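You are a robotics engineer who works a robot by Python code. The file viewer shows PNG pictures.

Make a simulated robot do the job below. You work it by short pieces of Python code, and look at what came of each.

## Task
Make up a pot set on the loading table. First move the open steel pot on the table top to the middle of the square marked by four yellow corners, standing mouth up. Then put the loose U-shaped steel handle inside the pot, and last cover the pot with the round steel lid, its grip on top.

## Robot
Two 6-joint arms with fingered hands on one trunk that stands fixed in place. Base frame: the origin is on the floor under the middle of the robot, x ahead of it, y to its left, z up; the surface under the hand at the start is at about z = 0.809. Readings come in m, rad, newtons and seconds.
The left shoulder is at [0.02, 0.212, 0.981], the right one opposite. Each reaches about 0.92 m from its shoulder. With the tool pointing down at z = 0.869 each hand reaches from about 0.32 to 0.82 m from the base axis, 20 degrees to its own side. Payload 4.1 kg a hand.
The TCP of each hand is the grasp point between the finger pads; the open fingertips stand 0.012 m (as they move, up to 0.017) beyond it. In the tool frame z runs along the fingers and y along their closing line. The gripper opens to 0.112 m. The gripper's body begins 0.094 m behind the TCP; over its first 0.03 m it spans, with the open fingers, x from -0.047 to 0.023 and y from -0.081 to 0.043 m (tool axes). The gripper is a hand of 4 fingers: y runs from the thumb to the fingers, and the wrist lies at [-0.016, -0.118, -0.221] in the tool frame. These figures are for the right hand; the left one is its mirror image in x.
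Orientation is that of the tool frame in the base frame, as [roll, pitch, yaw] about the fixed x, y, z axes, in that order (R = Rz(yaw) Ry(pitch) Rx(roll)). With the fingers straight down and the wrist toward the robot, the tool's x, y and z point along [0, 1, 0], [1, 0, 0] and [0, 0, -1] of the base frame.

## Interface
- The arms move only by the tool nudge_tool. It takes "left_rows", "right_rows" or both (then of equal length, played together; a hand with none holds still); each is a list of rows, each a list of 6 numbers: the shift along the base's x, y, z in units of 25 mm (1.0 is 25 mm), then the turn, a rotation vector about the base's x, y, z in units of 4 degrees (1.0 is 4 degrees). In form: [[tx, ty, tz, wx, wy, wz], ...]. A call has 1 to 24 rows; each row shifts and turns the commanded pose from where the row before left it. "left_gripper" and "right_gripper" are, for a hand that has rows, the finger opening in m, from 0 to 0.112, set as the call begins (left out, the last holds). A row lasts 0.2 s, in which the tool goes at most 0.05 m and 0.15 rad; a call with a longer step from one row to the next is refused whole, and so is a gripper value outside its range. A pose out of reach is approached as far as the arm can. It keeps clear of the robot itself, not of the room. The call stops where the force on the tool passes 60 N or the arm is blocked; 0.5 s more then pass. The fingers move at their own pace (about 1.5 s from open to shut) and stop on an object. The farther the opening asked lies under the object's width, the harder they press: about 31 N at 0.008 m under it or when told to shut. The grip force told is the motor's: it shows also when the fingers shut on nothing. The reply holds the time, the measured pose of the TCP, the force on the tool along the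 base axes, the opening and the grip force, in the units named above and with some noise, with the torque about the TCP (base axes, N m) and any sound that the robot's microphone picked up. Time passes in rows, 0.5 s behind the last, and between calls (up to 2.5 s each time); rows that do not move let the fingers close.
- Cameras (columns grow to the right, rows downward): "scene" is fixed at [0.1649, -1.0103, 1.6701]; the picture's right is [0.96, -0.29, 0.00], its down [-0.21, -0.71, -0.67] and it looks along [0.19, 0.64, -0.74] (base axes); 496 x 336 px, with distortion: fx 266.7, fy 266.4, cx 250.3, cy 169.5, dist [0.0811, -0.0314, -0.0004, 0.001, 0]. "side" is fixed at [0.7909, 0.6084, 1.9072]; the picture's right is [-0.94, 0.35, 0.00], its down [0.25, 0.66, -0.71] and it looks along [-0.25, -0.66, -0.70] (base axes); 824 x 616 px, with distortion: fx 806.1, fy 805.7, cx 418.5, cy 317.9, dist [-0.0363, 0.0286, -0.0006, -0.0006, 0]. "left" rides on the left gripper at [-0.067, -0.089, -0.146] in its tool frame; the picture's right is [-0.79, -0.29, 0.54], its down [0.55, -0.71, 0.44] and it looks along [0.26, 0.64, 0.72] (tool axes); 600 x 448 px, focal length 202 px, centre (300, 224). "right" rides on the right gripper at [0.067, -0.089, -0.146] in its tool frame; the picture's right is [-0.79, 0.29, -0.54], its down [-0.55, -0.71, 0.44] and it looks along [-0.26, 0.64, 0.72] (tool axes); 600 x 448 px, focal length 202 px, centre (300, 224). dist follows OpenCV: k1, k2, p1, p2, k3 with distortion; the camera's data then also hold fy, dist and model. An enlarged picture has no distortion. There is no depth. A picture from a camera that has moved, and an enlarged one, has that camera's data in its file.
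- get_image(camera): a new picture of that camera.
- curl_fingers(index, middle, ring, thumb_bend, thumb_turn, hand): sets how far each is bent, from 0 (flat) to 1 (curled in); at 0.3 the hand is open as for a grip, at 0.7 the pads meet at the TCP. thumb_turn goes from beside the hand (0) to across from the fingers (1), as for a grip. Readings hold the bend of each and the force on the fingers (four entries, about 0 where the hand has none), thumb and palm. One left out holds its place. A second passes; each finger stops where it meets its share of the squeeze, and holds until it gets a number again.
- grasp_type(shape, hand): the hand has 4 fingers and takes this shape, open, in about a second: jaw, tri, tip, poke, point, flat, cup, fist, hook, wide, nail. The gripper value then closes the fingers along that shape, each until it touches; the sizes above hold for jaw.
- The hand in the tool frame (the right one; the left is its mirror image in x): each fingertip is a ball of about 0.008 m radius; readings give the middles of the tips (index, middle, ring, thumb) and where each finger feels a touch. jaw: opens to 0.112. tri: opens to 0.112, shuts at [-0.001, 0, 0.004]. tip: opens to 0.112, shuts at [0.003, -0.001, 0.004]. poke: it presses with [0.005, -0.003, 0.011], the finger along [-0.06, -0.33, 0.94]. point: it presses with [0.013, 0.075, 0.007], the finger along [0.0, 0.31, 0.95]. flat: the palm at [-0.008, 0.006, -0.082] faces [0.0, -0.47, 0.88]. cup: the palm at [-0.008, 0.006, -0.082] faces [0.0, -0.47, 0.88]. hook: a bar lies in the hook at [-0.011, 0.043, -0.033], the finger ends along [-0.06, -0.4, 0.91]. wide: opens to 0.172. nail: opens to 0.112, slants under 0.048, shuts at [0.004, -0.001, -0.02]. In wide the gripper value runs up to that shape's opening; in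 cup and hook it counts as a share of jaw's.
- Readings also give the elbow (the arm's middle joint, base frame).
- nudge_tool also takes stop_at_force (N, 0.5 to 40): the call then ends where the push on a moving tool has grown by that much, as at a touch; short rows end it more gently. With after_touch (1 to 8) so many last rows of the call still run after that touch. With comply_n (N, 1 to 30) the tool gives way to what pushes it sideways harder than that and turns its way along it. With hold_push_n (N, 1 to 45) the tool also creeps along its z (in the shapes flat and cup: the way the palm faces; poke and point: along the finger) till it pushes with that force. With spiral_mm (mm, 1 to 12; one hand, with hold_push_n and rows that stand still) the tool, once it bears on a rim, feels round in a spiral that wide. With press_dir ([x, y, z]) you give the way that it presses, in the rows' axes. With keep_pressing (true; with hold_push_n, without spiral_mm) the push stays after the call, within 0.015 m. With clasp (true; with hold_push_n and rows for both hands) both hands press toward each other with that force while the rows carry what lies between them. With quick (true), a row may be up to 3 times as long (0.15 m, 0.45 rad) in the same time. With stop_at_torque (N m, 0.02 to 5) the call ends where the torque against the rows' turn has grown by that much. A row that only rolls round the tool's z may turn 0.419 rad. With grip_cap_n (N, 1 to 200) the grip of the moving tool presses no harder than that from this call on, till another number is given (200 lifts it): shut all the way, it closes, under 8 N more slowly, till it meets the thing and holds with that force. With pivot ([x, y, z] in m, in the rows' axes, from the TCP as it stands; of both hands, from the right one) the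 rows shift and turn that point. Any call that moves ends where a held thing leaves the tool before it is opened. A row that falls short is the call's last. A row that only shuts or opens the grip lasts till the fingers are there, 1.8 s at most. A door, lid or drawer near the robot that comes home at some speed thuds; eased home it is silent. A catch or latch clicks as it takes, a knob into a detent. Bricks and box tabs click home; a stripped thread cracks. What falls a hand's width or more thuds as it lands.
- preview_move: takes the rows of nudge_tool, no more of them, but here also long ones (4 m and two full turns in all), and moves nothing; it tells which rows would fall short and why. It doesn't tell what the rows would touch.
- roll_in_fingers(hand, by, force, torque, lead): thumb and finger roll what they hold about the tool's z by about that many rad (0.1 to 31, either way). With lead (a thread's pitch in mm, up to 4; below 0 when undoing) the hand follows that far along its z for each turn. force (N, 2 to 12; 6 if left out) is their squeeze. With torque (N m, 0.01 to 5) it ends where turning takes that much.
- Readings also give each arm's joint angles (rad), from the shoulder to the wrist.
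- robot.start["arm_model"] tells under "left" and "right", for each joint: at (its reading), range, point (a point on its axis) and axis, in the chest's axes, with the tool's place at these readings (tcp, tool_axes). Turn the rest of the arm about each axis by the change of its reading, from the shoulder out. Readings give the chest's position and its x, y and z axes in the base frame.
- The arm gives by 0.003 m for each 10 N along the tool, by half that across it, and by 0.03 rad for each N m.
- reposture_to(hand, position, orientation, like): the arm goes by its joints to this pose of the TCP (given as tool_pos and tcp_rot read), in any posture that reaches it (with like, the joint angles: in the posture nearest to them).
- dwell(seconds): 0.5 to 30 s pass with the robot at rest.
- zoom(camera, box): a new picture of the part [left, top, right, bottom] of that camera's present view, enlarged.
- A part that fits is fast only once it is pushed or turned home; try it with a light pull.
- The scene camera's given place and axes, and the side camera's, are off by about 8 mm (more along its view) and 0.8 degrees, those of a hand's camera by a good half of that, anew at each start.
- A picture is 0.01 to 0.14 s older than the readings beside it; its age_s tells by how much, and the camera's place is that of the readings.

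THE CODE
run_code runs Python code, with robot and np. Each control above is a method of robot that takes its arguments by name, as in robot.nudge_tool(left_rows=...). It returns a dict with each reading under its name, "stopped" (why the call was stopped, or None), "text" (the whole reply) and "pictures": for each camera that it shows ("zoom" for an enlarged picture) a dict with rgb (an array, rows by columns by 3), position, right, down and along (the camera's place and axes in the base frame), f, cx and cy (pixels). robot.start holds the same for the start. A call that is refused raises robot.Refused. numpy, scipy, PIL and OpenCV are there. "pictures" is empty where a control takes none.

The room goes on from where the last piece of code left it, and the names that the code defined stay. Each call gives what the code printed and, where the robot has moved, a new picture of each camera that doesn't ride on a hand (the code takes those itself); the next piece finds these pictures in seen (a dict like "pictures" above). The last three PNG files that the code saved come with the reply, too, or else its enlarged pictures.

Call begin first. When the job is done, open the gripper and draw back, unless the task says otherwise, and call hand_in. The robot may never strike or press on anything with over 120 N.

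Request:
begin()

```text
The code runs in /workdir/runs/start0.
clock: 0.0
left_tool_pos: [0.3212, -0.0084, 1.2139]
left_tcp_rot: [-3.141, 0.0, 1.08]
left_wrist_force: [0.1, 1.1, 0.9]
left_torque: [0.03, 0.01, 0.02]
left_grip_width: 0.1114
left_finger_force: 0.1
left_shape: jaw
left_bend: [0.3, 0.3, 0.3, 0.3, 0.97]
left_finger forces: [0.0, 0.1, 0.0, 0.1, 0.0, 0.1]
left_fingertips: [[-0.0122, 0.0633, 0.0043], [0.0111, 0.0641, 0.0045], [0.0339, 0.0641, -0.0006], [-0.0004, -0.0641, 0.0017]]
left_joint angles: [-1.117, 0.086, 0.0, 1.696, -0.552, 1.161, 0.696]
left_elbow: [0.0505, 0.2809, 1.3462]
right_tool_pos: [0.4032, -0.4587, 1.1868]
right_tcp_rot: [3.141, 0.0, 1.081]
right_wrist_force: [0.0, 0.5, -0.8]
right_torque: [0.0, 0.01, 0.0]
right_grip_width: 0.1116
right_finger_force: 0.0
right_shape: jaw
right_bend: [0.3, 0.3, 0.3, 0.3, 0.97]
right_finger forces: [0.0, 0.1, 0.0, 0.0, 0.0, 0.0]
right_fingertips: [[0.0121, 0.063, 0.004], [-0.0113, 0.0637, 0.0043], [-0.0339, 0.0649, 0.0003], [-0.0007, -0.0643, 0.0024]]
right_joint angles: [-0.01, -0.106, 0.0, 1.595, -0.667, 1.082, 0.539]
right_elbow: [0.0181, -0.3373, 1.3347]
chest position: [-0.0001, -0.0003, 0.9803]
chest axes: [[1.0, 0.0, 0.0], [0.0, 1.0, 0.0], [0.0, 0.0, 1.0]]
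at 0 s; pictures: scene, side
```

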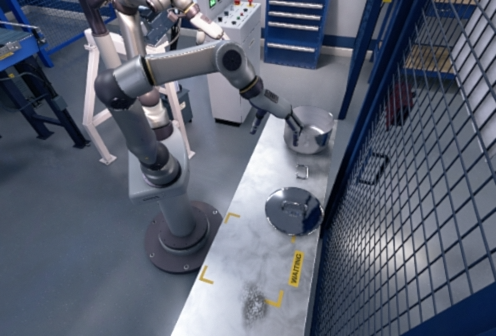

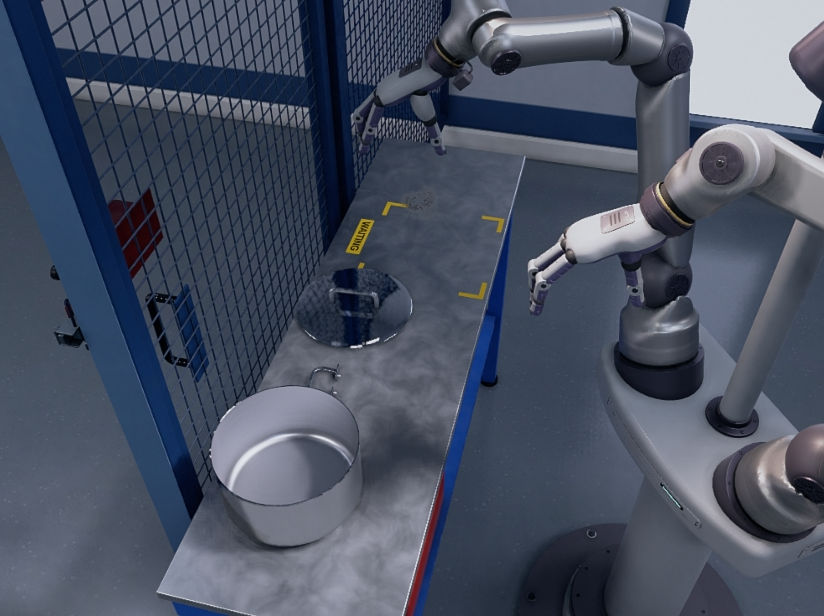

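```python
from PIL import Image
import json
print(robot.start.keys())
print(robot.start["arm_model"])
for k,v in robot.start["pictures"].items():
    print(k,{a:(b if a!='rgb' else b.shape) for a,b in v.items()})
def save(p,name,scale=1):
    im=Image.fromarray(p['rgb'])
    if scale!=1: im=im.resize((int(im.width*scale),int(im.height*scale)),Image.LANCZOS)
    im.save(name)
z1=robot.zoom(camera='side',box=[180,340,420,570])['pictures']['zoom']
z2=robot.zoom(camera='side',box=[280,170,540,410])['pictures']['zoom']
z3=robot.zoom(camera='scene',box=[180,90,370,330])['pictures']['zoom']
for z in (z1,z2,z3): print({a:(b if a!='rgb' else b.shape) for a,b in z.items()})
```

```text
dict_keys(['stopped', 'text', 'clock', 'left_tool_pos', 'left_tcp_rot', 'left_wrist_force', 'left_torque', 'left_grip_width', 'left_finger_force', 'left_shape', 'left_bend', 'left_finger forces', 'left_fingertips', 'left_joint angles', 'left_elbow', 'right_tool_pos', 'right_tcp_rot', 'right_wrist_force', 'right_torque', 'right_grip_width', 'right_finger_force', 'right_shape', 'right_bend', 'right_finger forces', 'right_fingertips', 'right_joint angles', 'right_elbow', 'chest position', 'chest axes', 'pictures', 'arm_model'])
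{'left': {'at': [-1.11631, 0.085, 0.0, 1.69663, -0.55083, 1.16047, 0.69726], 'range': [[-2.25147, 2.25147], [-1.46608, 2.05949], [0.0, 0.0], [0.03491, 2.56563], [-2.86234, 2.86234], [-2.00713, 2.00713], [-3.00197, 3.00197]], 'point': [[0.02, 0.1566, -0.1514], [0.02, 0.2119, 0.0], [0.0242, 0.2421, 0.1074], [0.0498, 0.2808, 0.3664], [0.0917, 0.206, 0.4115], [0.2245, 0.0618, 0.4556], [0.2617, 0.042, 0.3997]], 'axis': [[0.0, 0.3429, 0.9394], [0.8985, 0.4123, -0.1505], [0.0, 0.0, 0.0], [0.8985, 0.4123, -0.1505], [-0.4292, 0.8971, -0.1046], [0.8137, 0.4344, 0.3863], [-0.5307, 0.2839, 0.7986]], 'slides': [False, False, False, False, False, False, False], 'tcp': [0.321, -0.0085, 0.2343], 'tool_axes': [[0.4715, 0.8819, -0.0002], [0.8819, -0.4715, 0.0], [-0.0001, -0.0002, -1.0]]}, 'right': {'at': [-0.011, -0.10647, 0.0, 1.59523, -0.66689, 1.08193, 0.54018], 'range': [[-2.25147, 2.25147], [-1.46608, 2.05949], [0.0, 0.0], [0.03491, 2.56563], [-2.86234, 2.86234], [-2.00713, 2.00713], [-3.00197, 3.00197]], 'point': [[0.02, -0.1566, -0.1514], [0.02, -0.2119, 0.0], [0.0081, -0.2501, 0.1043], [0.0166, -0.3402, 0.3513], [0.1032, -0.3542, 0.3925], [0.2908, -0.4171, 0.4273], [0.328, -0.4369, 0.3714]], 'axis': [[0.0, 0.3429, -0.9394], [-0.0109, 0.9393, 0.3429], [0.0, 0.0, 0.0], [-0.0109, 0.9393, 0.3429], [0.9966, -0.0178, 0.0806], [0.042, 0.95, -0.3095], [0.5308, -0.2836, -0.7987]], 'slides': [False, False, False, False, False, False, False], 'tcp': [0.4028, -0.4582, 0.2059], 'tool_axes': [[0.4713, 0.882, 0.0], [0.882, -0.4713, 0.0], [0.0, 0.0, -1.0]]}}
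scene {'position': array([ 0.1649, -1.0103,  1.6701]), 'right': array([ 0.9577, -0.2877,  0.    ]), 'down': array([-0.2141, -0.7126, -0.6681]), 'along': array([ 0.1922,  0.6399, -0.744 ]), 'f': 266.7, 'cx': 250.3, 'cy': 169.5, 'fy': 266.4, 'dist': array([ 0.0811, -0.0314, -0.0004,  0.001 ,  0.    ]), 'model': 'radial', 'age_s': 0.035, 'rgb': (336, 496, 3)}
right {'position': array([ 0.3551, -0.3578,  1.3322]), 'right': array([-0.1214, -0.8345,  0.5374]), 'down': array([-0.8869, -0.1521, -0.4364]), 'along': array([ 0.4459, -0.5296, -0.7217]), 'f': 202.3, 'cx': 300.0, 'cy': 224.0, 'age_s': 0.027, 'rgb': (448, 600, 3)}
left {'position': array([ 0.2118, -0.0267,  1.3616]), 'right': array([-0.6266, -0.5636, -0.5384]), 'down': array([-0.3661,  0.8226, -0.4352]), 'along': array([ 0.6881, -0.0756, -0.7217]), 'f': 202.3, 'cx': 300.0, 'cy': 224.0, 'age_s': 0.044, 'rgb': (448, 600, 3)}
side {'position': array([0.7909, 0.6084, 1.9072]), 'right': array([-0.9353,  0.3538,  0.    ]), 'down': array([ 0.2494,  0.6593, -0.7093]), 'along': array([-0.251 , -0.6634, -0.7049]), 'f': 806.1, 'cx': 418.5, 'cy': 317.9, 'fy': 805.7, 'dist': array([-0.0363,  0.0286, -0.0006, -0.0006,  0.    ]), 'model': 'radial', 'age_s': 0.031, 'rgb': (616, 824, 3)}
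{'position': array([0.7909, 0.6084, 1.9072]), 'right': array([-0.9353,  0.3538,  0.    ]), 'down': array([ 0.2494,  0.6593, -0.7093]), 'along': array([-0.251 , -0.6634, -0.7049]), 'f': 2133.3, 'cx': 727.2, 'cy': -58.6, 'age_s': 0.031, 'rgb': (613, 824, 3)}
{'position': array([0.7909, 0.6084, 1.9072]), 'right': array([-0.9353,  0.3538,  0.    ]), 'down': array([ 0.2494,  0.6593, -0.7093]), 'along': array([-0.251 , -0.6634, -0.7049]), 'f': 2055.0, 'cx': 433.5, 'cy': 377.9, 'age_s': 0.031, 'rgb': (613, 824, 3)}
{'position': array([ 0.1649, -1.0103,  1.6701]), 'right': array([ 0.9577, -0.2877,  0.    ]), 'down': array([-0.2141, -0.7126, -0.6681]), 'along': array([ 0.1922,  0.6399, -0.744 ]), 'f': 373.8, 'cx': 214.4, 'cy': 110.6, 'age_s': 0.035, 'rgb': (331, 496, 3)}
at 0 s; pictures: 002_zoom.png, 003_zoom.png, 004_zoom.png
```

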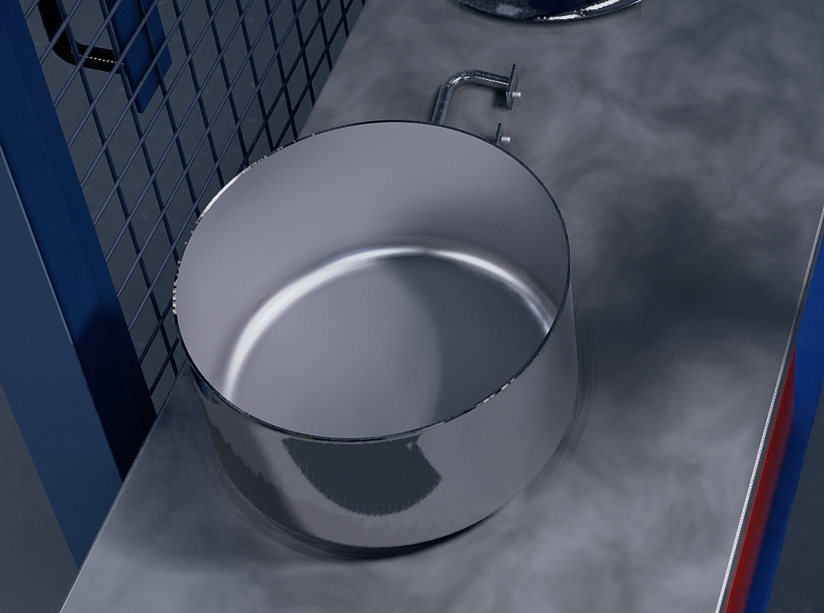

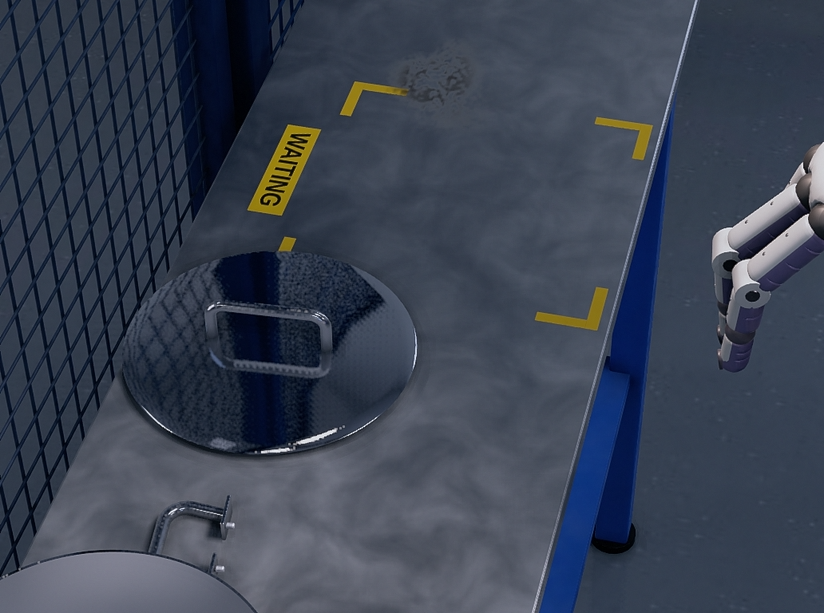

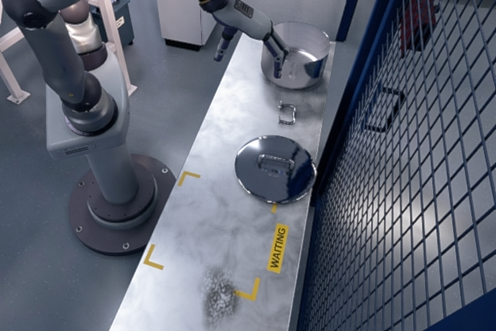

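```python
import cv2
from scipy.spatial.transform import Rotation as Rot
def ray(p,u,v):
    if 'dist' in p and p.get('dist') is not None:
        K=np.array([[p['f'],0,p['cx']],[0,p.get('fy',p['f']),p['cy']],[0,0,1]])
        x,y=cv2.undistortPoints(np.array([[[u,v]]],float),K,np.array(p['dist'],float))[0,0]
    else:
        x=(u-p['cx'])/p['f'];y=(v-p['cy'])/p['f']
    d=x*np.array(p['right'])+y*np.array(p['down'])+np.array(p['along'])
    return np.array(p['position']),d/np.linalg.norm(d)
def onz(p,u,v,z):
    o,d=ray(p,u,v); return o+d*(z-o[2])/d[2]
def proj(p,X):
    X=np.atleast_2d(X)-np.array(p['position'])
    c=np.stack([X@p['right'],X@p['down'],X@p['along']],1)
    if 'dist' in p and p.get('dist') is not None:
        K=np.array([[p['f'],0,p['cx']],[0,p.get('fy',p['f']),p['cy']],[0,0,1]])
        return cv2.projectPoints(c,np.zeros(3),np.zeros(3),K,np.array(p['dist'],float))[0][:,0]
    return np.stack([c[:,0]/c[:,2]*p['f']+p['cx'],c[:,1]/c[:,2]*p['f']+p['cy']],1)
def tri(obs):
    A=np.zeros((3,3));b=np.zeros(3)
    rs=[ray(*o) for o in obs]
    for o,d in rs:
        M=np.eye(3)-np.outer(d,d);A+=M;b+=M@o
    X=np.linalg.solve(A,b)
    return X,[np.linalg.norm(np.cross(X-o,d)) for o,d in rs]
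np.set_printoptions(precision=4,suppress=True)
for n,uv in [('c far r',(652,125)),('c near r',(598,329)),('c far l',(355,82)),('c near l end',(289,238))]:
    print(n,onz(z2,*uv,0.809))
for n,uv in [('a',(183,172)),('b',(144,262)),('c',(255,299))]:
    print(n,onz(z3,*uv,0.809))
print(tri([(z2,652,125),(z3,144,262)]),tri([(z2,598,329),(z3,183,172)]),tri([(z2,355,82),(z3,255,299)]))
pl=robot.get_image(camera='left')['pictures']['left'];pr=robot.get_image(camera='right')['pictures']['right']
save(pl,'l.png',2);save(pr,'r.png',2)
```

```text
c far r [ 0.1132 -0.6486  0.809 ]
c near r [ 0.2613 -0.4303  0.809 ]
c far l [ 0.3333 -0.7979  0.809 ]
c near l end [ 0.4527 -0.6178  0.809 ]
a [ 0.2421 -0.4586  0.809 ]
b [ 0.1013 -0.6662  0.809 ]
c [ 0.3149 -0.8115  0.809 ]
(array([ 0.1029, -0.6624,  0.7968]), [np.float64(0.0026124457155837946), np.float64(0.0026124457155838887)]) (array([ 0.2477, -0.4479,  0.7895]), [np.float64(0.004178971691883931), np.float64(0.004178971691884049)]) (array([ 0.3228, -0.8108,  0.7967]), [np.float64(0.0060259360931246035), np.float64(0.006025936093124815)])
at 0 s; pictures: l.png, r.png
```

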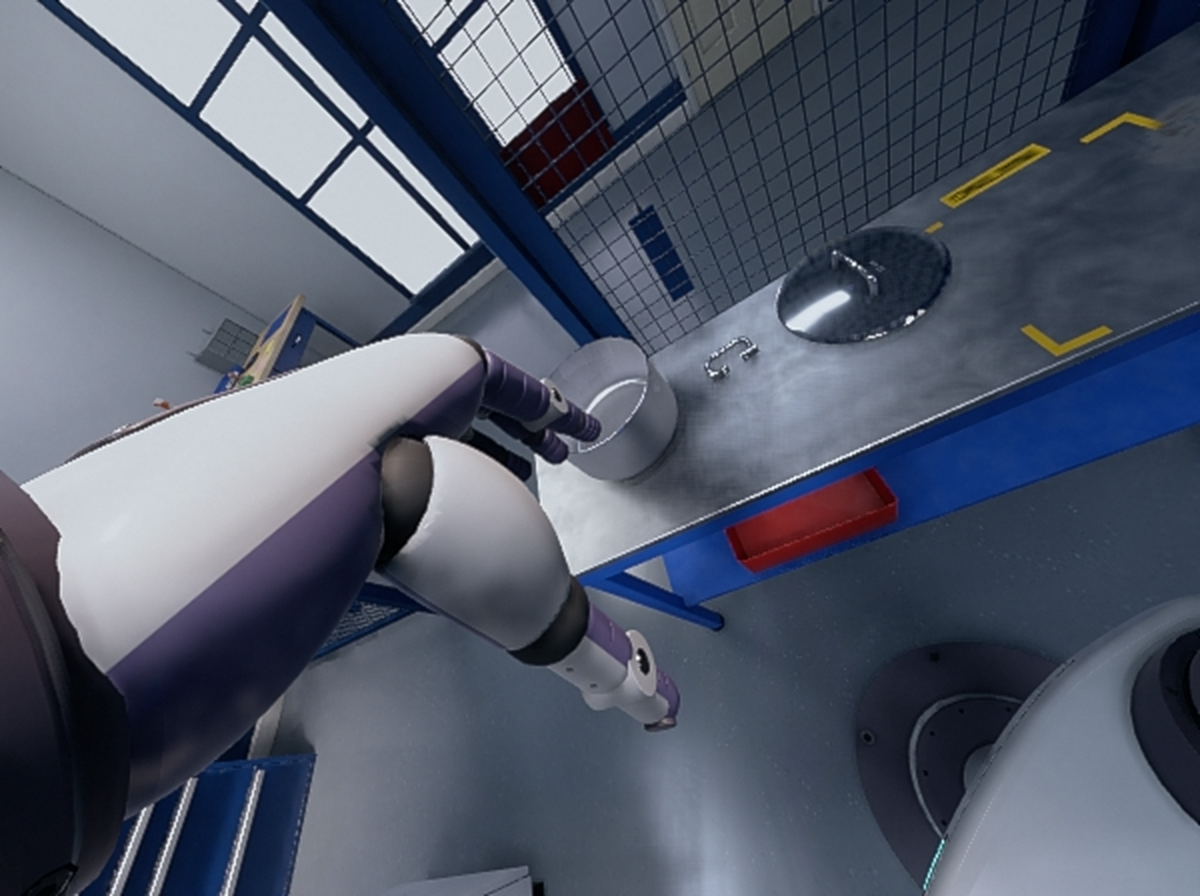

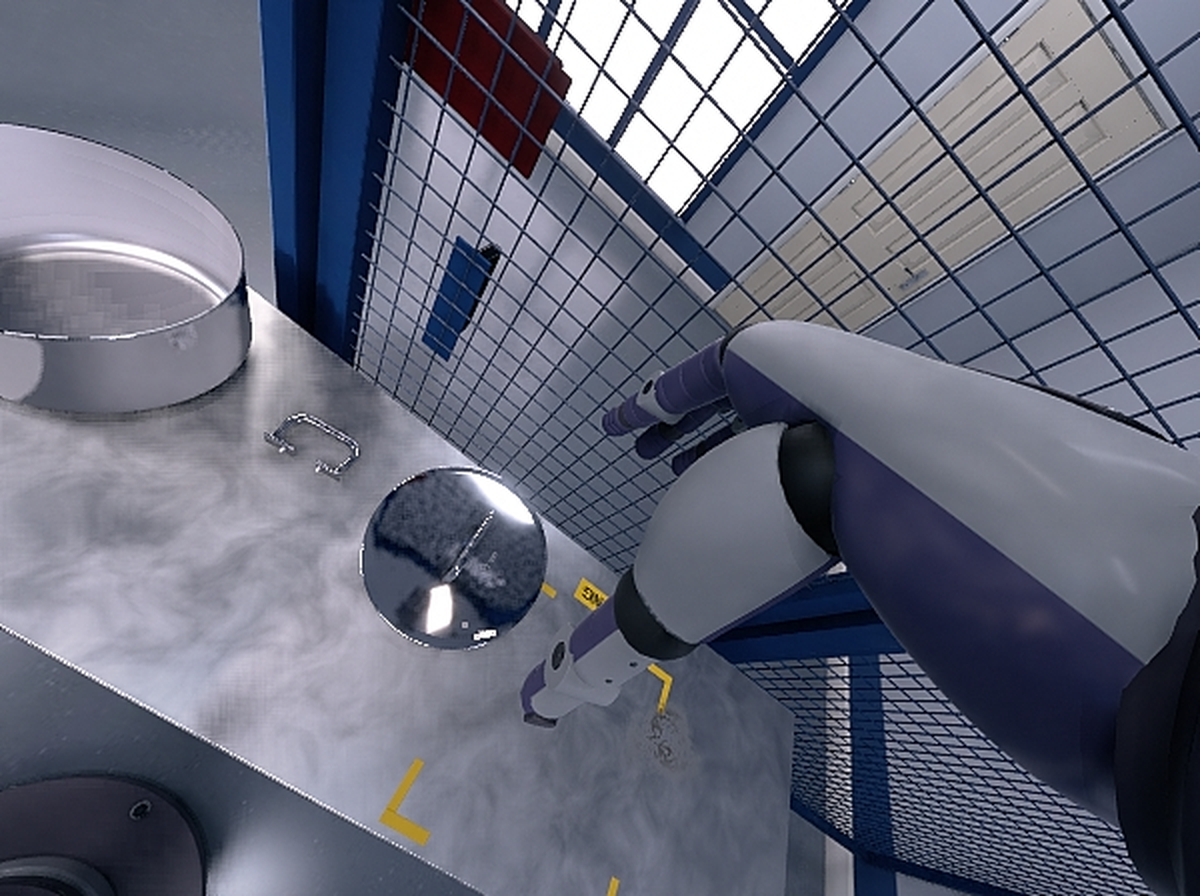

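```python
from scipy.optimize import least_squares
def h(uv): return [(u/2-0.25,v/2-0.25) for u,v in uv]
print('corner near', onz(pr,*h([(379,818)])[0],0.809), onz(pl,*h([(1057,357)])[0],0.809), tri([(pr,*h([(379,818)])[0]),(pl,*h([(1057,357)])[0])]))
print('corner far l', onz(pr,*h([(673,678)])[0],0.809), onz(pl,*h([(1127,112)])[0],0.809))
def fitc(obs,x0,zfix=None):
    def res(x):
        r=[]
        for p,pts in obs:
            for u,v in pts:
                X=onz(p,u,v,x[3] if zfix is None else zfix); r.append(np.hypot(X[0]-x[0],X[1]-x[1])-x[2])
        return r
    s=least_squares(res,x0); return s.x,np.std(s.fun)
rim_z1=[(400,121),(300,139),(215,198),(175,290),(195,370),(270,427),(350,440),(450,420),(530,362),(569,270),(550,195),(490,143)]
rim_r=h([(10,124),(100,142),(180,181),(235,235),(246,275),(220,305),(160,331),(90,338),(20,335)])
rim_l=h([(610,338),(640,352),(648,380),(640,410),(610,443),(570,358)])
print(fitc([(z1,rim_z1),(pr,rim_r)],[0.6,0,0.1,0.92]))
print(fitc([(z1,rim_z1),(pr,rim_r),(pl,rim_l)],[0.6,0,0.1,0.92]))
print(fitc([(pr,rim_r),(pl,rim_l)],[0.6,0,0.1,0.92]))
lid_z2=[(275,251),(180,275),(122,360),(160,422),(260,455),(360,427),(417,345),(380,280)]
lid_r=h([(455,466),(395,489),(361,560),(385,622),(450,650),(520,620),(547,555),(520,493)])
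lid_l=h([(890,226),(820,250),(777,305),(800,337),(850,343),(920,315),(951,265),(930,233)])
for o in [(z2,lid_z2),(pr,lid_r),(pl,lid_l)]: print(fitc([o],[0.5,-0.5,0.1,0.81],0.813))
print(fitc([(pr,lid_r),(pl,lid_l)],[0.5,-0.5,0.1,0.81]))
print('handle',onz(pr,*h([(300,415)])[0],0.815),onz(pr,*h([(357,450)])[0],0.815),onz(pr,*h([(275,440)])[0],0.815),onz(pr,*h([(330,470)])[0],0.815))
print('table',onz(pr,*h([(0,625)])[0],0.809),onz(pr,*h([(470,890)])[0],0.809),onz(pr,*h([(250,290)])[0],0.809),onz(pr,*h([(790,713)])[0],0.809))
```

```text
corner near [ 0.245  -0.4361  0.809 ] [ 0.2405 -0.4297  0.809 ] (array([ 0.2418, -0.4382,  0.7967]), [np.float64(0.000716332170966091), np.float64(0.0007163321709661157)])
corner far l [ 0.3078 -0.8165  0.809 ] [ 0.3041 -0.8048  0.809 ]
(array([ 0.7225, -0.1365,  0.1114,  0.9303]), np.float64(0.0018572928754857056))
(array([ 0.7214, -0.1366,  0.1123,  0.929 ]), np.float64(0.00304606130369046))
(array([ 0.7219, -0.1328,  0.1156,  0.9284]), np.float64(0.002757579924601514))
(array([ 0.5065, -0.4973,  0.1122,  0.81  ]), np.float64(0.0009002730892171827))
(array([ 0.4918, -0.5057,  0.1145,  0.81  ]), np.float64(0.0006279813419434522))
(array([ 0.4858, -0.5019,  0.1116,  0.81  ]), np.float64(0.001766121939084719))
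(array([ 0.4921, -0.5085,  0.1149,  0.8049]), np.float64(0.0024158202613241628))
handle [ 0.6457 -0.3088  0.815 ] [ 0.6099 -0.3716  0.815 ] [ 0.6091 -0.2923  0.815 ] [ 0.5799 -0.3483  0.815 ]
table [ 0.4283 -0.1611  0.809 ] [ 0.1709 -0.5205  0.809 ] [ 0.8177 -0.2276  0.809 ] [ 0.223  -1.0643  0.809 ]
at 0 s; pictures: none, as the robot has not moved
```

```python
S={'last':robot.start}
def st(r):
    S['last']=r; return r
def pose(hand):
    r=S['last']; return np.array(r[hand+'_tool_pos']),Rot.from_euler('xyz',r[hand+'_tcp_rot']).as_matrix()
def show(r,hand):
    print('t',r['clock'],'stopped',r['stopped'])
    for k in ['tool_pos','tcp_rot','wrist_force','torque','grip_width','finger_force','bend','finger forces']:
        print('  ',k,r[hand+'_'+k],end=';')
    print()
def rows_between(p0,R0,p1,R1,v=0.025,w=0.08,n=None):
    dp=np.array(p1)-p0; rv=Rot.from_matrix(R1@R0.T).as_rotvec()
    if n is None: n=max(1,int(np.ceil(max(np.linalg.norm(dp)/v,np.linalg.norm(rv)/w))))
    return [list(map(float,np.r_[dp/n/0.025,np.degrees(rv)/n/4]))]*n
def move(hand,p1=None,R1=None,v=0.025,w=0.08,grip=None,quiet=False,**kw):
    p0,R0=pose(hand)
    rows=rows_between(p0,R0,p0 if p1 is None else p1,R0 if R1 is None else R1,v,w)
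    while rows:
        a={hand+'_rows':rows[:24]}; rows=rows[24:]
        if grip is not None: a[hand+'_gripper']=grip
        r=st(robot.nudge_tool(**a,**kw))
        if r['stopped']: break
    if not quiet: show(r,hand)
    return r
def Rdown(yaw_y,tilt_x=0,tilt_y=0):
    # yaw_y: heading (deg) of tool y; tilt about tool x then tool y (deg)
    a=np.radians(yaw_y); y=np.array([np.cos(a),np.sin(a),0]); z=np.array([0,0,-1.]); x=np.cross(y,z)
    return np.stack([x,y,z],1)@Rot.from_euler('y',tilt_y,degrees=True).as_matrix()@Rot.from_euler('x',tilt_x,degrees=True).as_matrix()
def img(c): return robot.get_image(camera=c)['pictures'][c]
def zm(c,box): return robot.zoom(camera=c,box=[int(b) for b in box])['pictures']['zoom']
def zat(c,X,half,p=None):
    p=p or img(c); u,v=proj(p,X)[0]; H,W=p['rgb'].shape[:2]; hv=half*H/W
    u=np.clip(u,half,W-half); v=np.clip(v,hv,H-hv)
    return zm(c,[u-half,v-hv,u+half,v+hv])
r=st(robot.nudge_tool(right_rows=[[0]*6],right_gripper=0.0)); print(r['text'])
zc=zat('side',pose('right')[0]+[0,0,0.07],110)
save(zc,'a.png')
save(img('right'),'r.png',2)
```

```text
clock: 4.3
left_tool_pos: [0.3212, -0.0084, 1.2139]
left_tcp_rot: [-3.141, 0.0, 1.08]
left_wrist_force: [-0.8, -0.7, -0.5]
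left_mean force: [-0.05, -0.01, -0.05]
left_torque: [0.03, 0.04, 0.02]
left_grip_width: 0.1114
left_finger_force: 0.0
left_shape: jaw
left_bend: [0.3, 0.3, 0.3, 0.3, 0.97]
left_finger forces: [0.0, 0.1, 0.0, 0.0, 0.1, 0.0]
left_fingertips: [[-0.0122, 0.0633, 0.0043], [0.0111, 0.0641, 0.0045], [0.0339, 0.0641, -0.0006], [-0.0004, -0.0641, 0.0017]]
left_joint angles: [-1.117, 0.086, 0.0, 1.696, -0.552, 1.161, 0.696]
left_elbow: [0.0505, 0.2809, 1.3462]
right_tool_pos: [0.4032, -0.4587, 1.1868]
right_tcp_rot: [3.141, 0.0, 1.081]
right_wrist_force: [-1.1, -0.8, 0.0]
right_mean force: [0.01, -0.06, 0.02]
right_torque: [0.01, 0.02, 0.02]
right_grip_width: 0.0
right_finger_force: 30.8
right_shape: jaw
right_bend: [0.7, 0.72, 0.71, 0.7, 1.0]
right_finger forces: [0.0, 0.0, 0.0, 0.0, 0.0, 0.0]
right_fingertips: [[0.0066, 0.0034, 0.0049], [-0.0106, 0.0019, 0.0036], [-0.029, 0.004, 0.0007], [-0.0005, -0.0052, 0.003]]
right_joint angles: [-0.01, -0.106, 0.0, 1.595, -0.667, 1.082, 0.539]
right_elbow: [0.0181, -0.3373, 1.3347]
right joints allow a turn about the tool's z of: [1.571, -1.396]
chest position: [-0.0001, -0.0003, 0.9803]
chest axes: [[1.0, 0.0, 0.0], [0.0, 1.0, 0.0], [0.0, 0.0, 1.0]]
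at 4 s; pictures: scene, side, a.png, r.png
```

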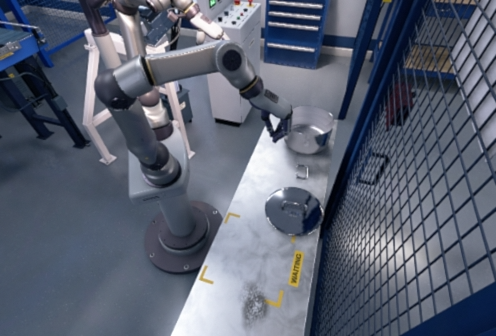

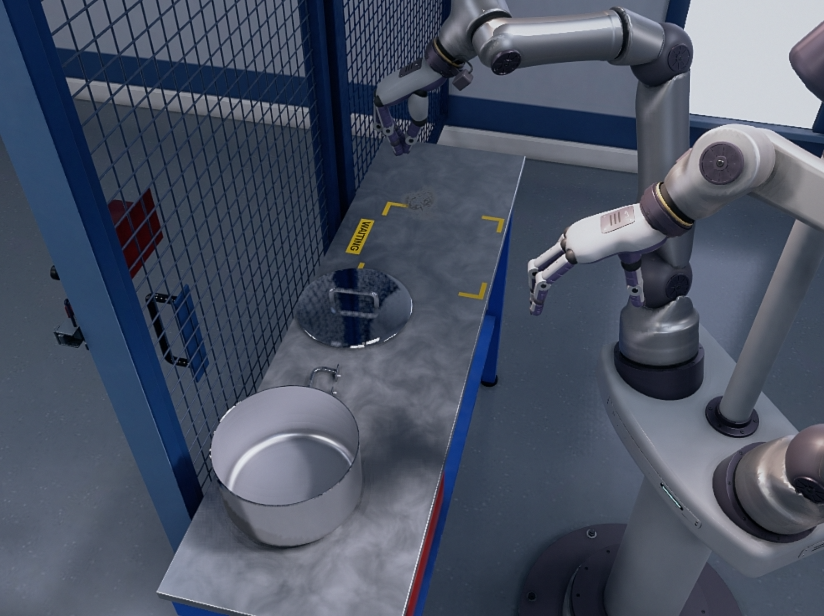

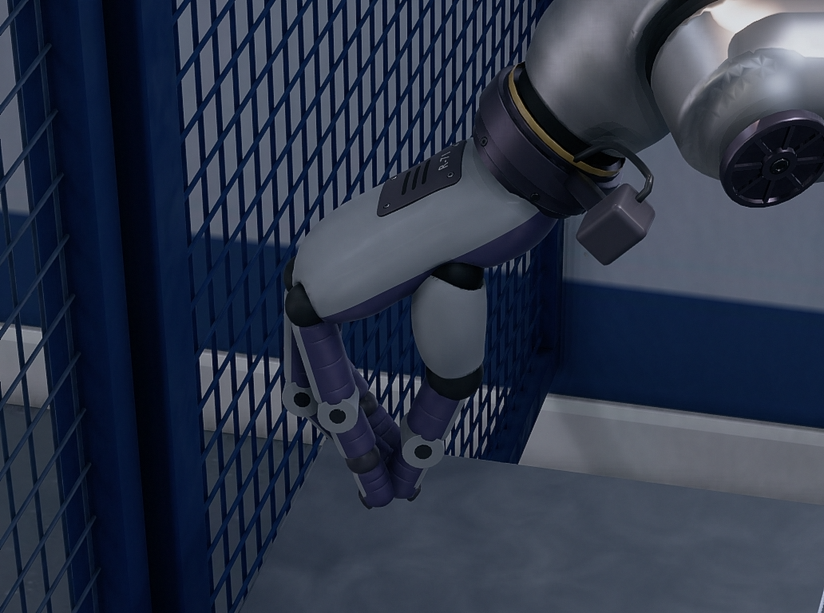

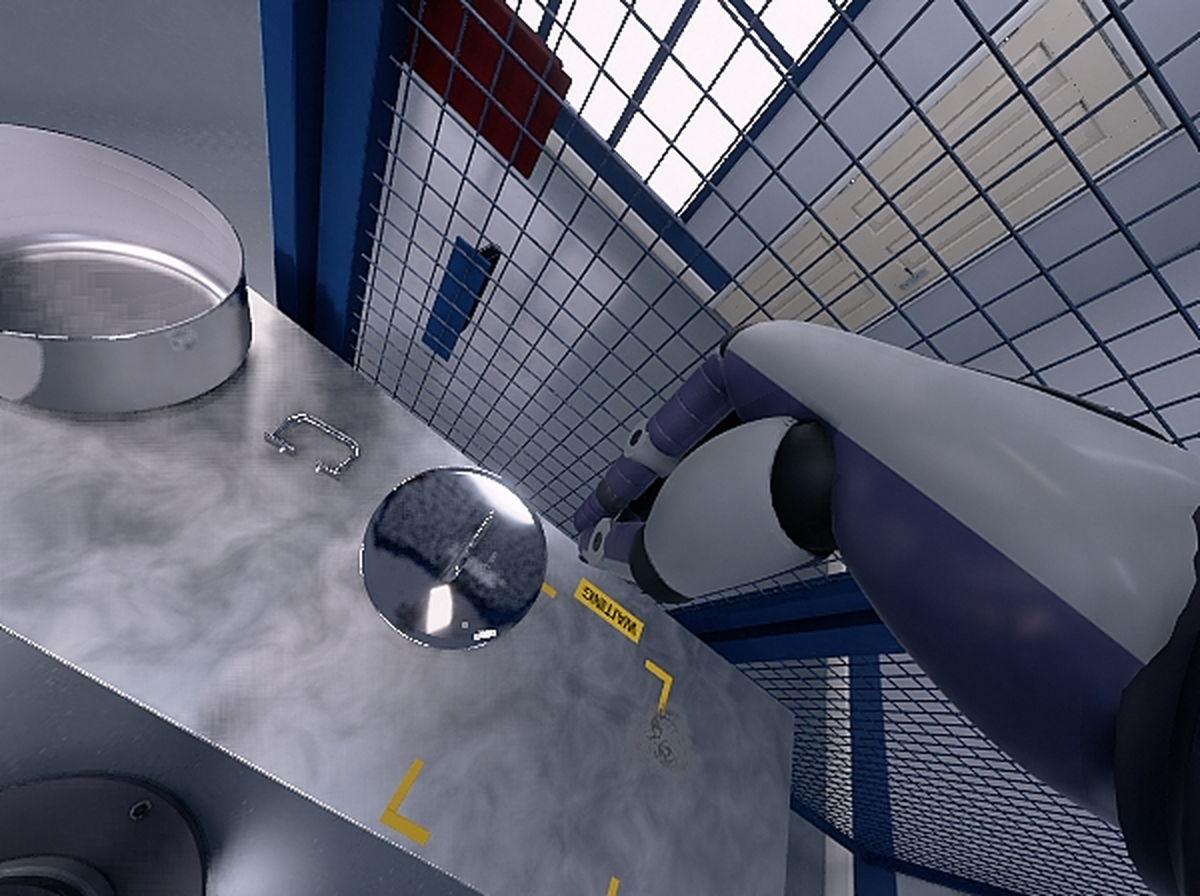

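```python
views=[]
def grab(hand='right'):
    r=st(robot.dwell(seconds=0.5)); p=img(hand); p=dict(p); p['tp'],p['tR']=pose(hand); p['hand']=hand
    views.append(p); return p
def pv(hand,p1,R1):
    p0,R0=pose(hand); r=robot.preview_move(**{hand+'_rows':rows_between(p0,R0,p1,R1,n=8)}); return r['text']
grab()
T=[([0.27,-0.66,1.05],Rdown(-60)),([0.25,-0.62,1.0],Rdown(-100)),([0.40,-0.55,1.02],Rdown(-20))]
for p,R in T: print(pv('right',p,R))
```

```text
every row is in reach
right fingertips at the last pose, as now bent (base frame): [[0.278, -0.661, 1.045], [0.262, -0.667, 1.046], [0.247, -0.678, 1.05], [0.268, -0.659, 1.048]]
every row is in reach
right fingertips at the last pose, as now bent (base frame): [[0.255, -0.626, 0.994], [0.239, -0.62, 0.995], [0.221, -0.619, 0.999], [0.249, -0.618, 0.997]]
every row is in reach
right fingertips at the last pose, as now bent (base frame): [[0.406, -0.546, 1.014], [0.398, -0.56, 1.015], [0.393, -0.578, 1.019], [0.397, -0.55, 1.017]]
at 5 s; pictures: scene, side
```

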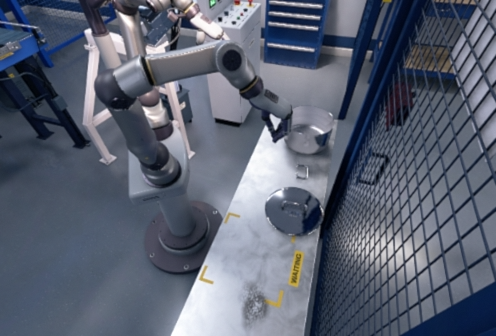

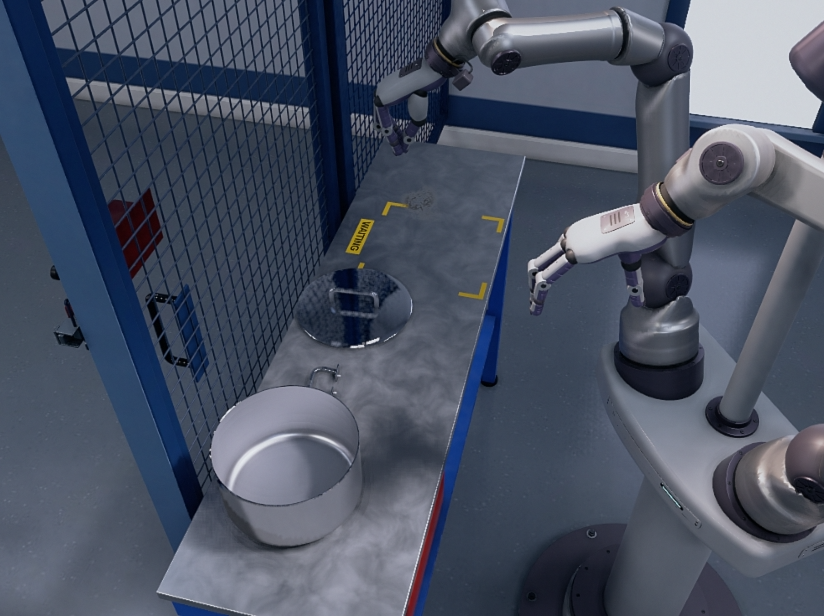

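```python
T=[([0.22,-0.66,1.06],Rdown(-75,20)),([0.14,-0.62,1.0],Rdown(-110,10)),([0.30,-0.58,1.02],Rdown(-45,20))]
for i,(p,R) in enumerate(T):
    t=pv('right',p,R); print(t.split('\n')[0])
    if t.startswith('every'):
        move('right',p,R); save(grab(),f'v{i}.png',2)
```

```text
every row is in reach
t 8.2 stopped None
   tool_pos [0.2211, -0.6599, 1.0589];   tcp_rot [-2.792, -0.003, 0.261];   wrist_force [-0.6, 0.2, 0.4];   torque [0.04, 0.07, -0.04];   grip_width 0.0;   finger_force 31.0;   bend [0.7, 0.72, 0.71, 0.73, 1.0];   finger forces [0.0, 0.0, 0.0, 0.0, 0.0, 0.0];
every row is in reach
t 11.7 stopped None
   tool_pos [0.1413, -0.6199, 1.0007];   tcp_rot [-2.968, 0.004, -0.352];   wrist_force [-0.3, 0.4, -0.2];   torque [-0.02, 0.0, -0.01];   grip_width 0.0;   finger_force 31.2;   bend [0.7, 0.72, 0.71, 0.73, 1.0];   finger forces [0.0, 0.0, 0.1, 0.1, 0.1, 0.1];
every row is in reach
t 16.7 stopped None
   tool_pos [0.2996, -0.5789, 1.0193];   tcp_rot [-2.789, -0.001, 0.786];   wrist_force [-0.7, -0.3, 0.3];   torque [0.0, -0.04, -0.03];   grip_width 0.0;   finger_force 31.1;   bend [0.7, 0.72, 0.71, 0.73, 1.0];   finger forces [0.0, 0.0, 0.1, 0.0, 0.1, 0.0];
at 17 s; pictures: scene, side, v0.png, v1.png, v2.png
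```

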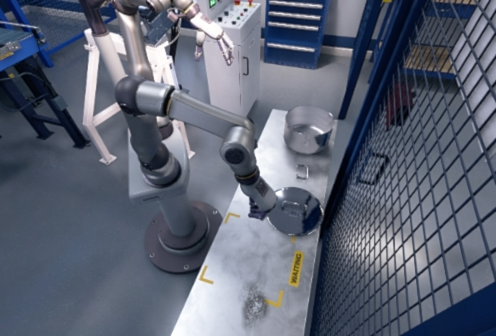

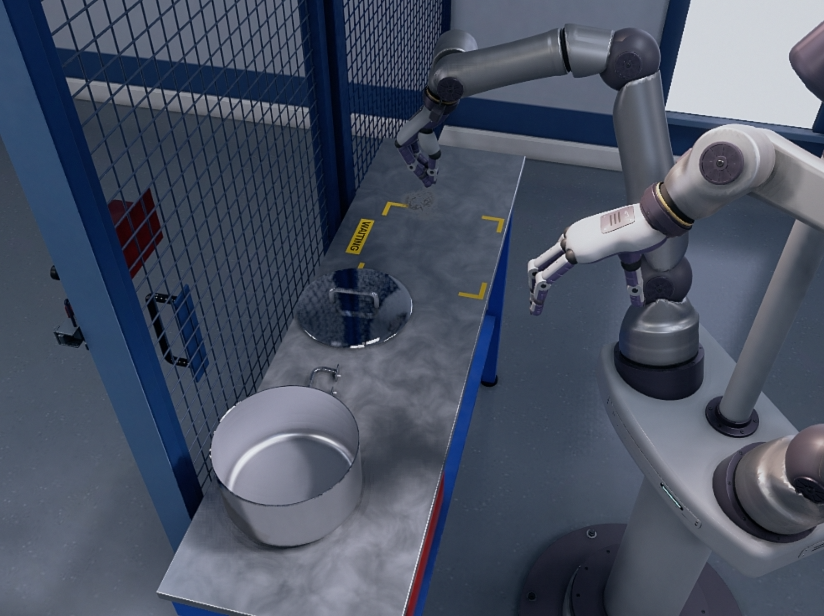

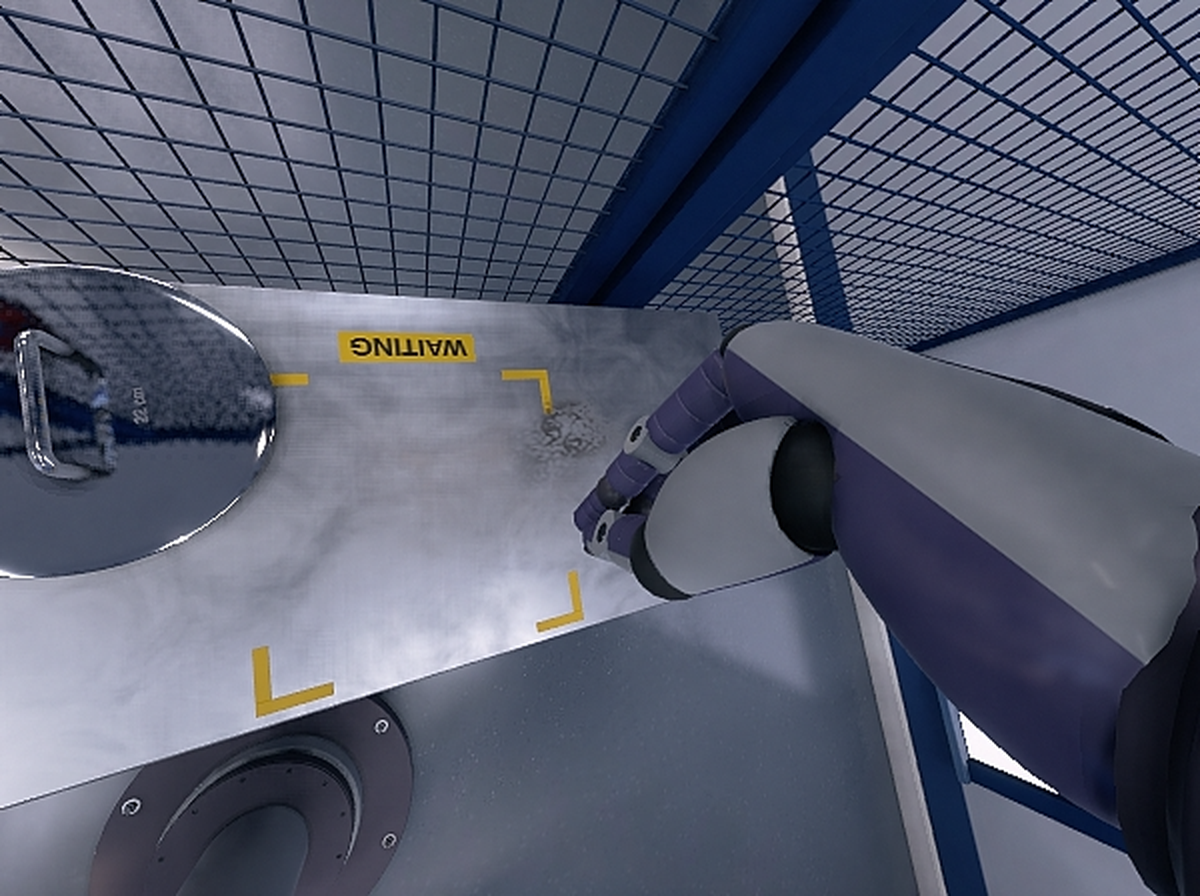

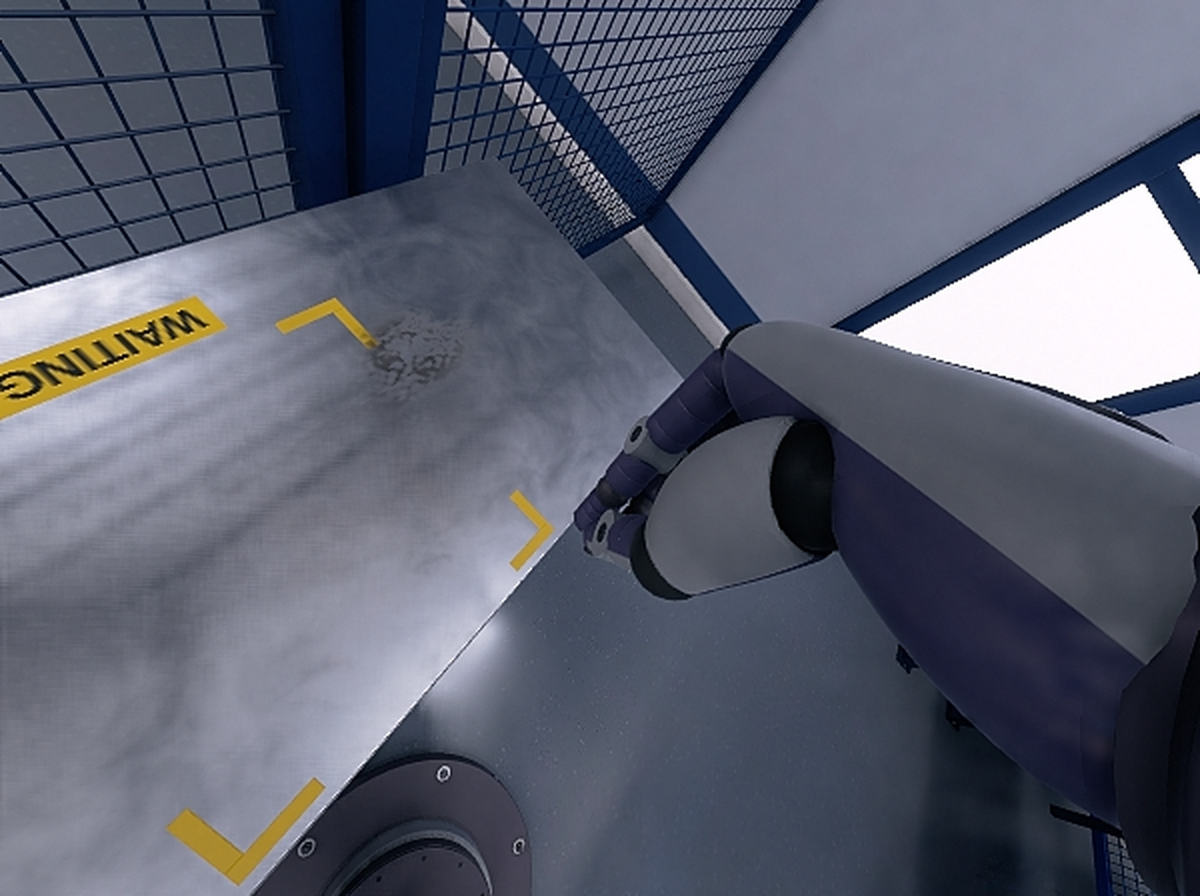

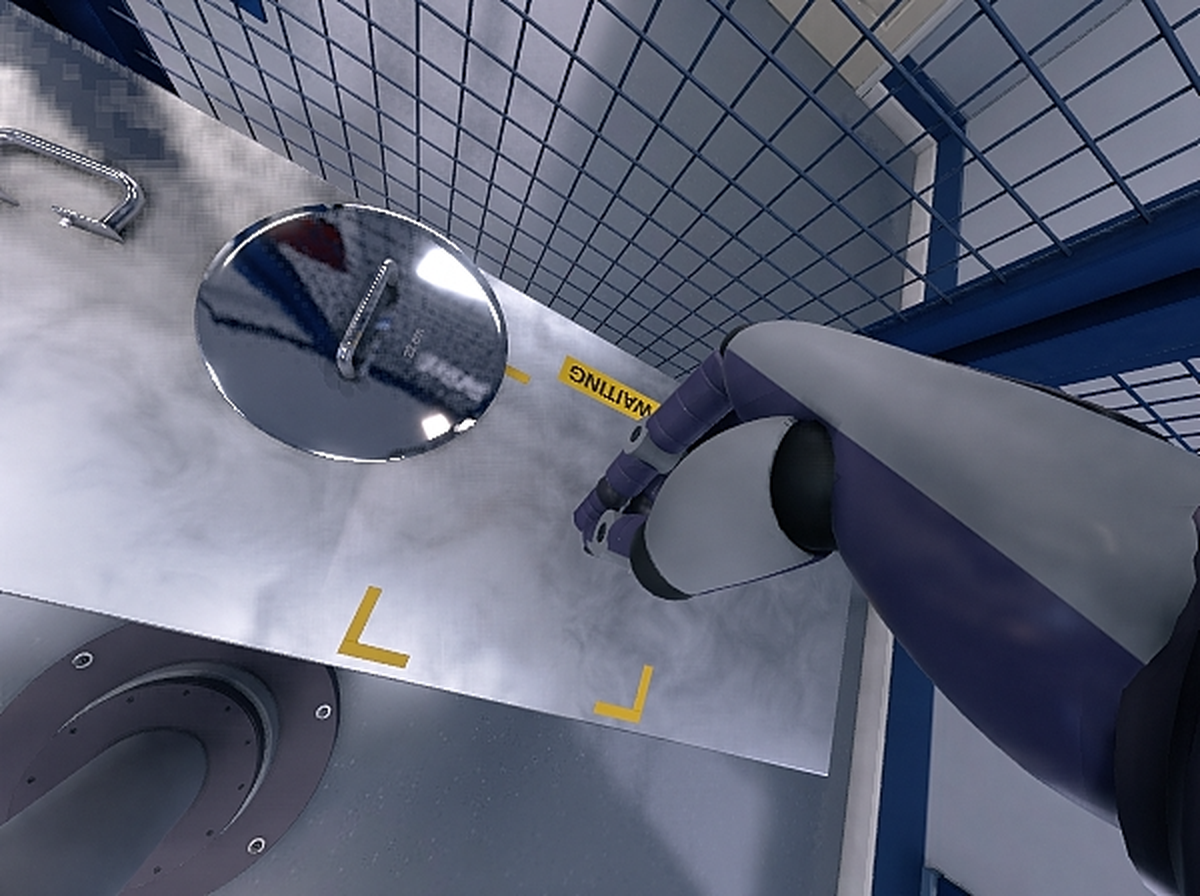

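```python
P={'A':{0:(379,818),1:(257,717),2:(239,886),3:(338,652)},
'B':{1:(583,618),2:(553,528),3:(640,722)},
'C':{0:(673,678),1:(546,370),2:(335,297)},
'An':{0:(415,759),1:(252,650),2:(166,827),3:(370,586)},
'As':{0:(424,845),1:(334,694),2:(326,786),3:(406,668)},
'W1':{0:(583,579),1:(339,331),3:(568,356)},'W2':{0:(574,597),1:(340,362),3:(559,379)},
'W3':{0:(644,625),1:(472,335),2:(196,296)},'W4':{0:(638,643),1:(476,361),2:(228,326)}}
Q={'b1':{0:(140,809),1:(131,806),2:(307,847),3:(83,660)},'b2':{1:(381,726),2:(444,773),3:(323,712)},'b3':{1:(389,841),2:(518,846),3:(257,846)}}
def corr(p,c):
    # c: rotvec (cam axes), shift (cam axes)
    M=np.stack([p['right'],p['down'],p['along']],1); M2=M@Rot.from_rotvec(c[:3]).as_matrix()
    q=dict(p); q['position']=np.array(p['position'])+M@c[3:6]; q['right'],q['down'],q['along']=M2.T; return q
names=list(P); qn=list(Q)
x0=np.r_[np.zeros(6),0.809,np.concatenate([onz(views[1],*h([P[n][1]])[0],0.809)[:2] for n in names]),np.concatenate([onz(views[1],*h([Q[n][1]])[0],0.03) for n in qn])]
def res(x):
    V=[corr(v,x[:6]) for v in views[:4]]; r=[]
    for i,n in enumerate(names):
        X=np.r_[x[7+2*i:9+2*i],x[6]]
        for k,uv in P[n].items(): r+=list((proj(V[k],X)[0]-(np.array(uv)/2-0.5))/0.6)
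    for i,n in enumerate(qn):
        X=x[7+2*len(names)+3*i:][:3]
        for k,uv in Q[n].items(): r+=list((proj(V[k],X)[0]-(np.array(uv)/2-0.5))/0.6)
    r+=list(x[:3]/0.007)+list(x[3:6]/0.004)+[(x[6]-0.809)/0.004]
    return np.array(r)
s=least_squares(res,x0); print(np.std(s.fun),s.x[:7]); CR=s.x[:6].copy()
W={n:np.r_[s.x[7+2*i:9+2*i],s.x[6]] for i,n in enumerate(names)}
print(W); print(s.x[-9:])
print(np.linalg.norm(W['A']-W['B']),np.linalg.norm(W['C']-W['B']),(W['A']+W['C'])/2)
```

```text
12.781417128477486 [-0.2146  0.0701  0.0866 -0.0049 -0.0199  0.0837  0.7753]
{'A': array([ 0.2308, -0.4527,  0.7753]), 'B': array([ 0.0412, -0.6382,  0.7753]), 'C': array([ 0.2205, -0.8022,  0.7753]), 'An': array([ 0.2635, -0.4891,  0.7753]), 'As': array([ 0.1942, -0.486 ,  0.7753]), 'W1': array([ 0.3742, -0.7075,  0.7753]), 'W2': array([ 0.3576, -0.6896,  0.7753]), 'W3': array([ 0.2913, -0.7795,  0.7753]), 'W4': array([ 0.2745, -0.7637,  0.7753])}
[ 0.226  -0.1904  0.4109  0.0809 -0.3656  0.5388 -0.0003 -0.2781  0.5697]
0.2652110083470865 0.24300926594336447 [ 0.2257 -0.6274  0.7753]
at 17 s; pictures: none, as the robot has not moved
```

```python
for n in names:
    print(n,[ (k,onz(views[k],*(np.array(uv)/2-0.5),0.809)[:2].round(3).tolist()) for k,uv in P[n].items()])
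for n in qn:
    print(n,[ (k,onz(views[k],*(np.array(uv)/2-0.5),0.03)[:2].round(3).tolist()) for k,uv in Q[n].items()])
for v in views: print(v['position'],v['tp'],v['age_s'],v['tR'].T@(v['position']-v['tp']))
```

```text
A [(0, [0.245, -0.436]), (1, [0.245, -0.437]), (2, [0.243, -0.435]), (3, [0.245, -0.436])]
B [(1, [0.089, -0.658]), (2, [0.088, -0.66]), (3, [0.088, -0.658])]
C [(0, [0.308, -0.816]), (1, [0.31, -0.814]), (2, [0.31, -0.817])]
An [(0, [0.284, -0.463]), (1, [0.286, -0.465]), (2, [0.285, -0.465]), (3, [0.285, -0.464])]
As [(0, [0.216, -0.476]), (1, [0.216, -0.477]), (2, [0.215, -0.477]), (3, [0.216, -0.477])]
W1 [(0, [0.453, -0.678]), (1, [0.455, -0.679]), (3, [0.455, -0.678])]
W2 [(0, [0.429, -0.66]), (1, [0.432, -0.661]), (3, [0.432, -0.662])]
W3 [(0, [0.384, -0.777]), (1, [0.386, -0.776]), (2, [0.386, -0.778])]
W4 [(0, [0.361, -0.761]), (1, [0.362, -0.76]), (2, [0.362, -0.762])]
b1 [(0, [0.2, -0.142]), (1, [0.228, 0.103]), (2, [0.195, -0.143]), (3, [0.229, 0.106])]
b2 [(1, [-0.029, -0.241]), (2, [-0.034, -0.242]), (3, [-0.029, -0.239])]
b3 [(1, [-0.231, -0.092]), (2, [-0.232, -0.093]), (3, [-0.23, -0.092])]
[ 0.3551 -0.3578  1.3322] [ 0.4032 -0.4587  1.1868] 0.017 [ 0.0664 -0.0898 -0.1455]
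[ 0.2757 -0.6104  1.2263] [ 0.2192 -0.6591  1.06  ] 0.018 [ 0.0673 -0.0872 -0.1452]
[ 0.225  -0.5858  1.1596] [ 0.1411 -0.6199  1.0006] 0.028 [ 0.0664 -0.0875 -0.1464]
[ 0.3232 -0.5081  1.1869] [ 0.3001 -0.5791  1.0195] 0.017 [ 0.0671 -0.0893 -0.1453]
at 17 s; pictures: none, as the robot has not moved
```

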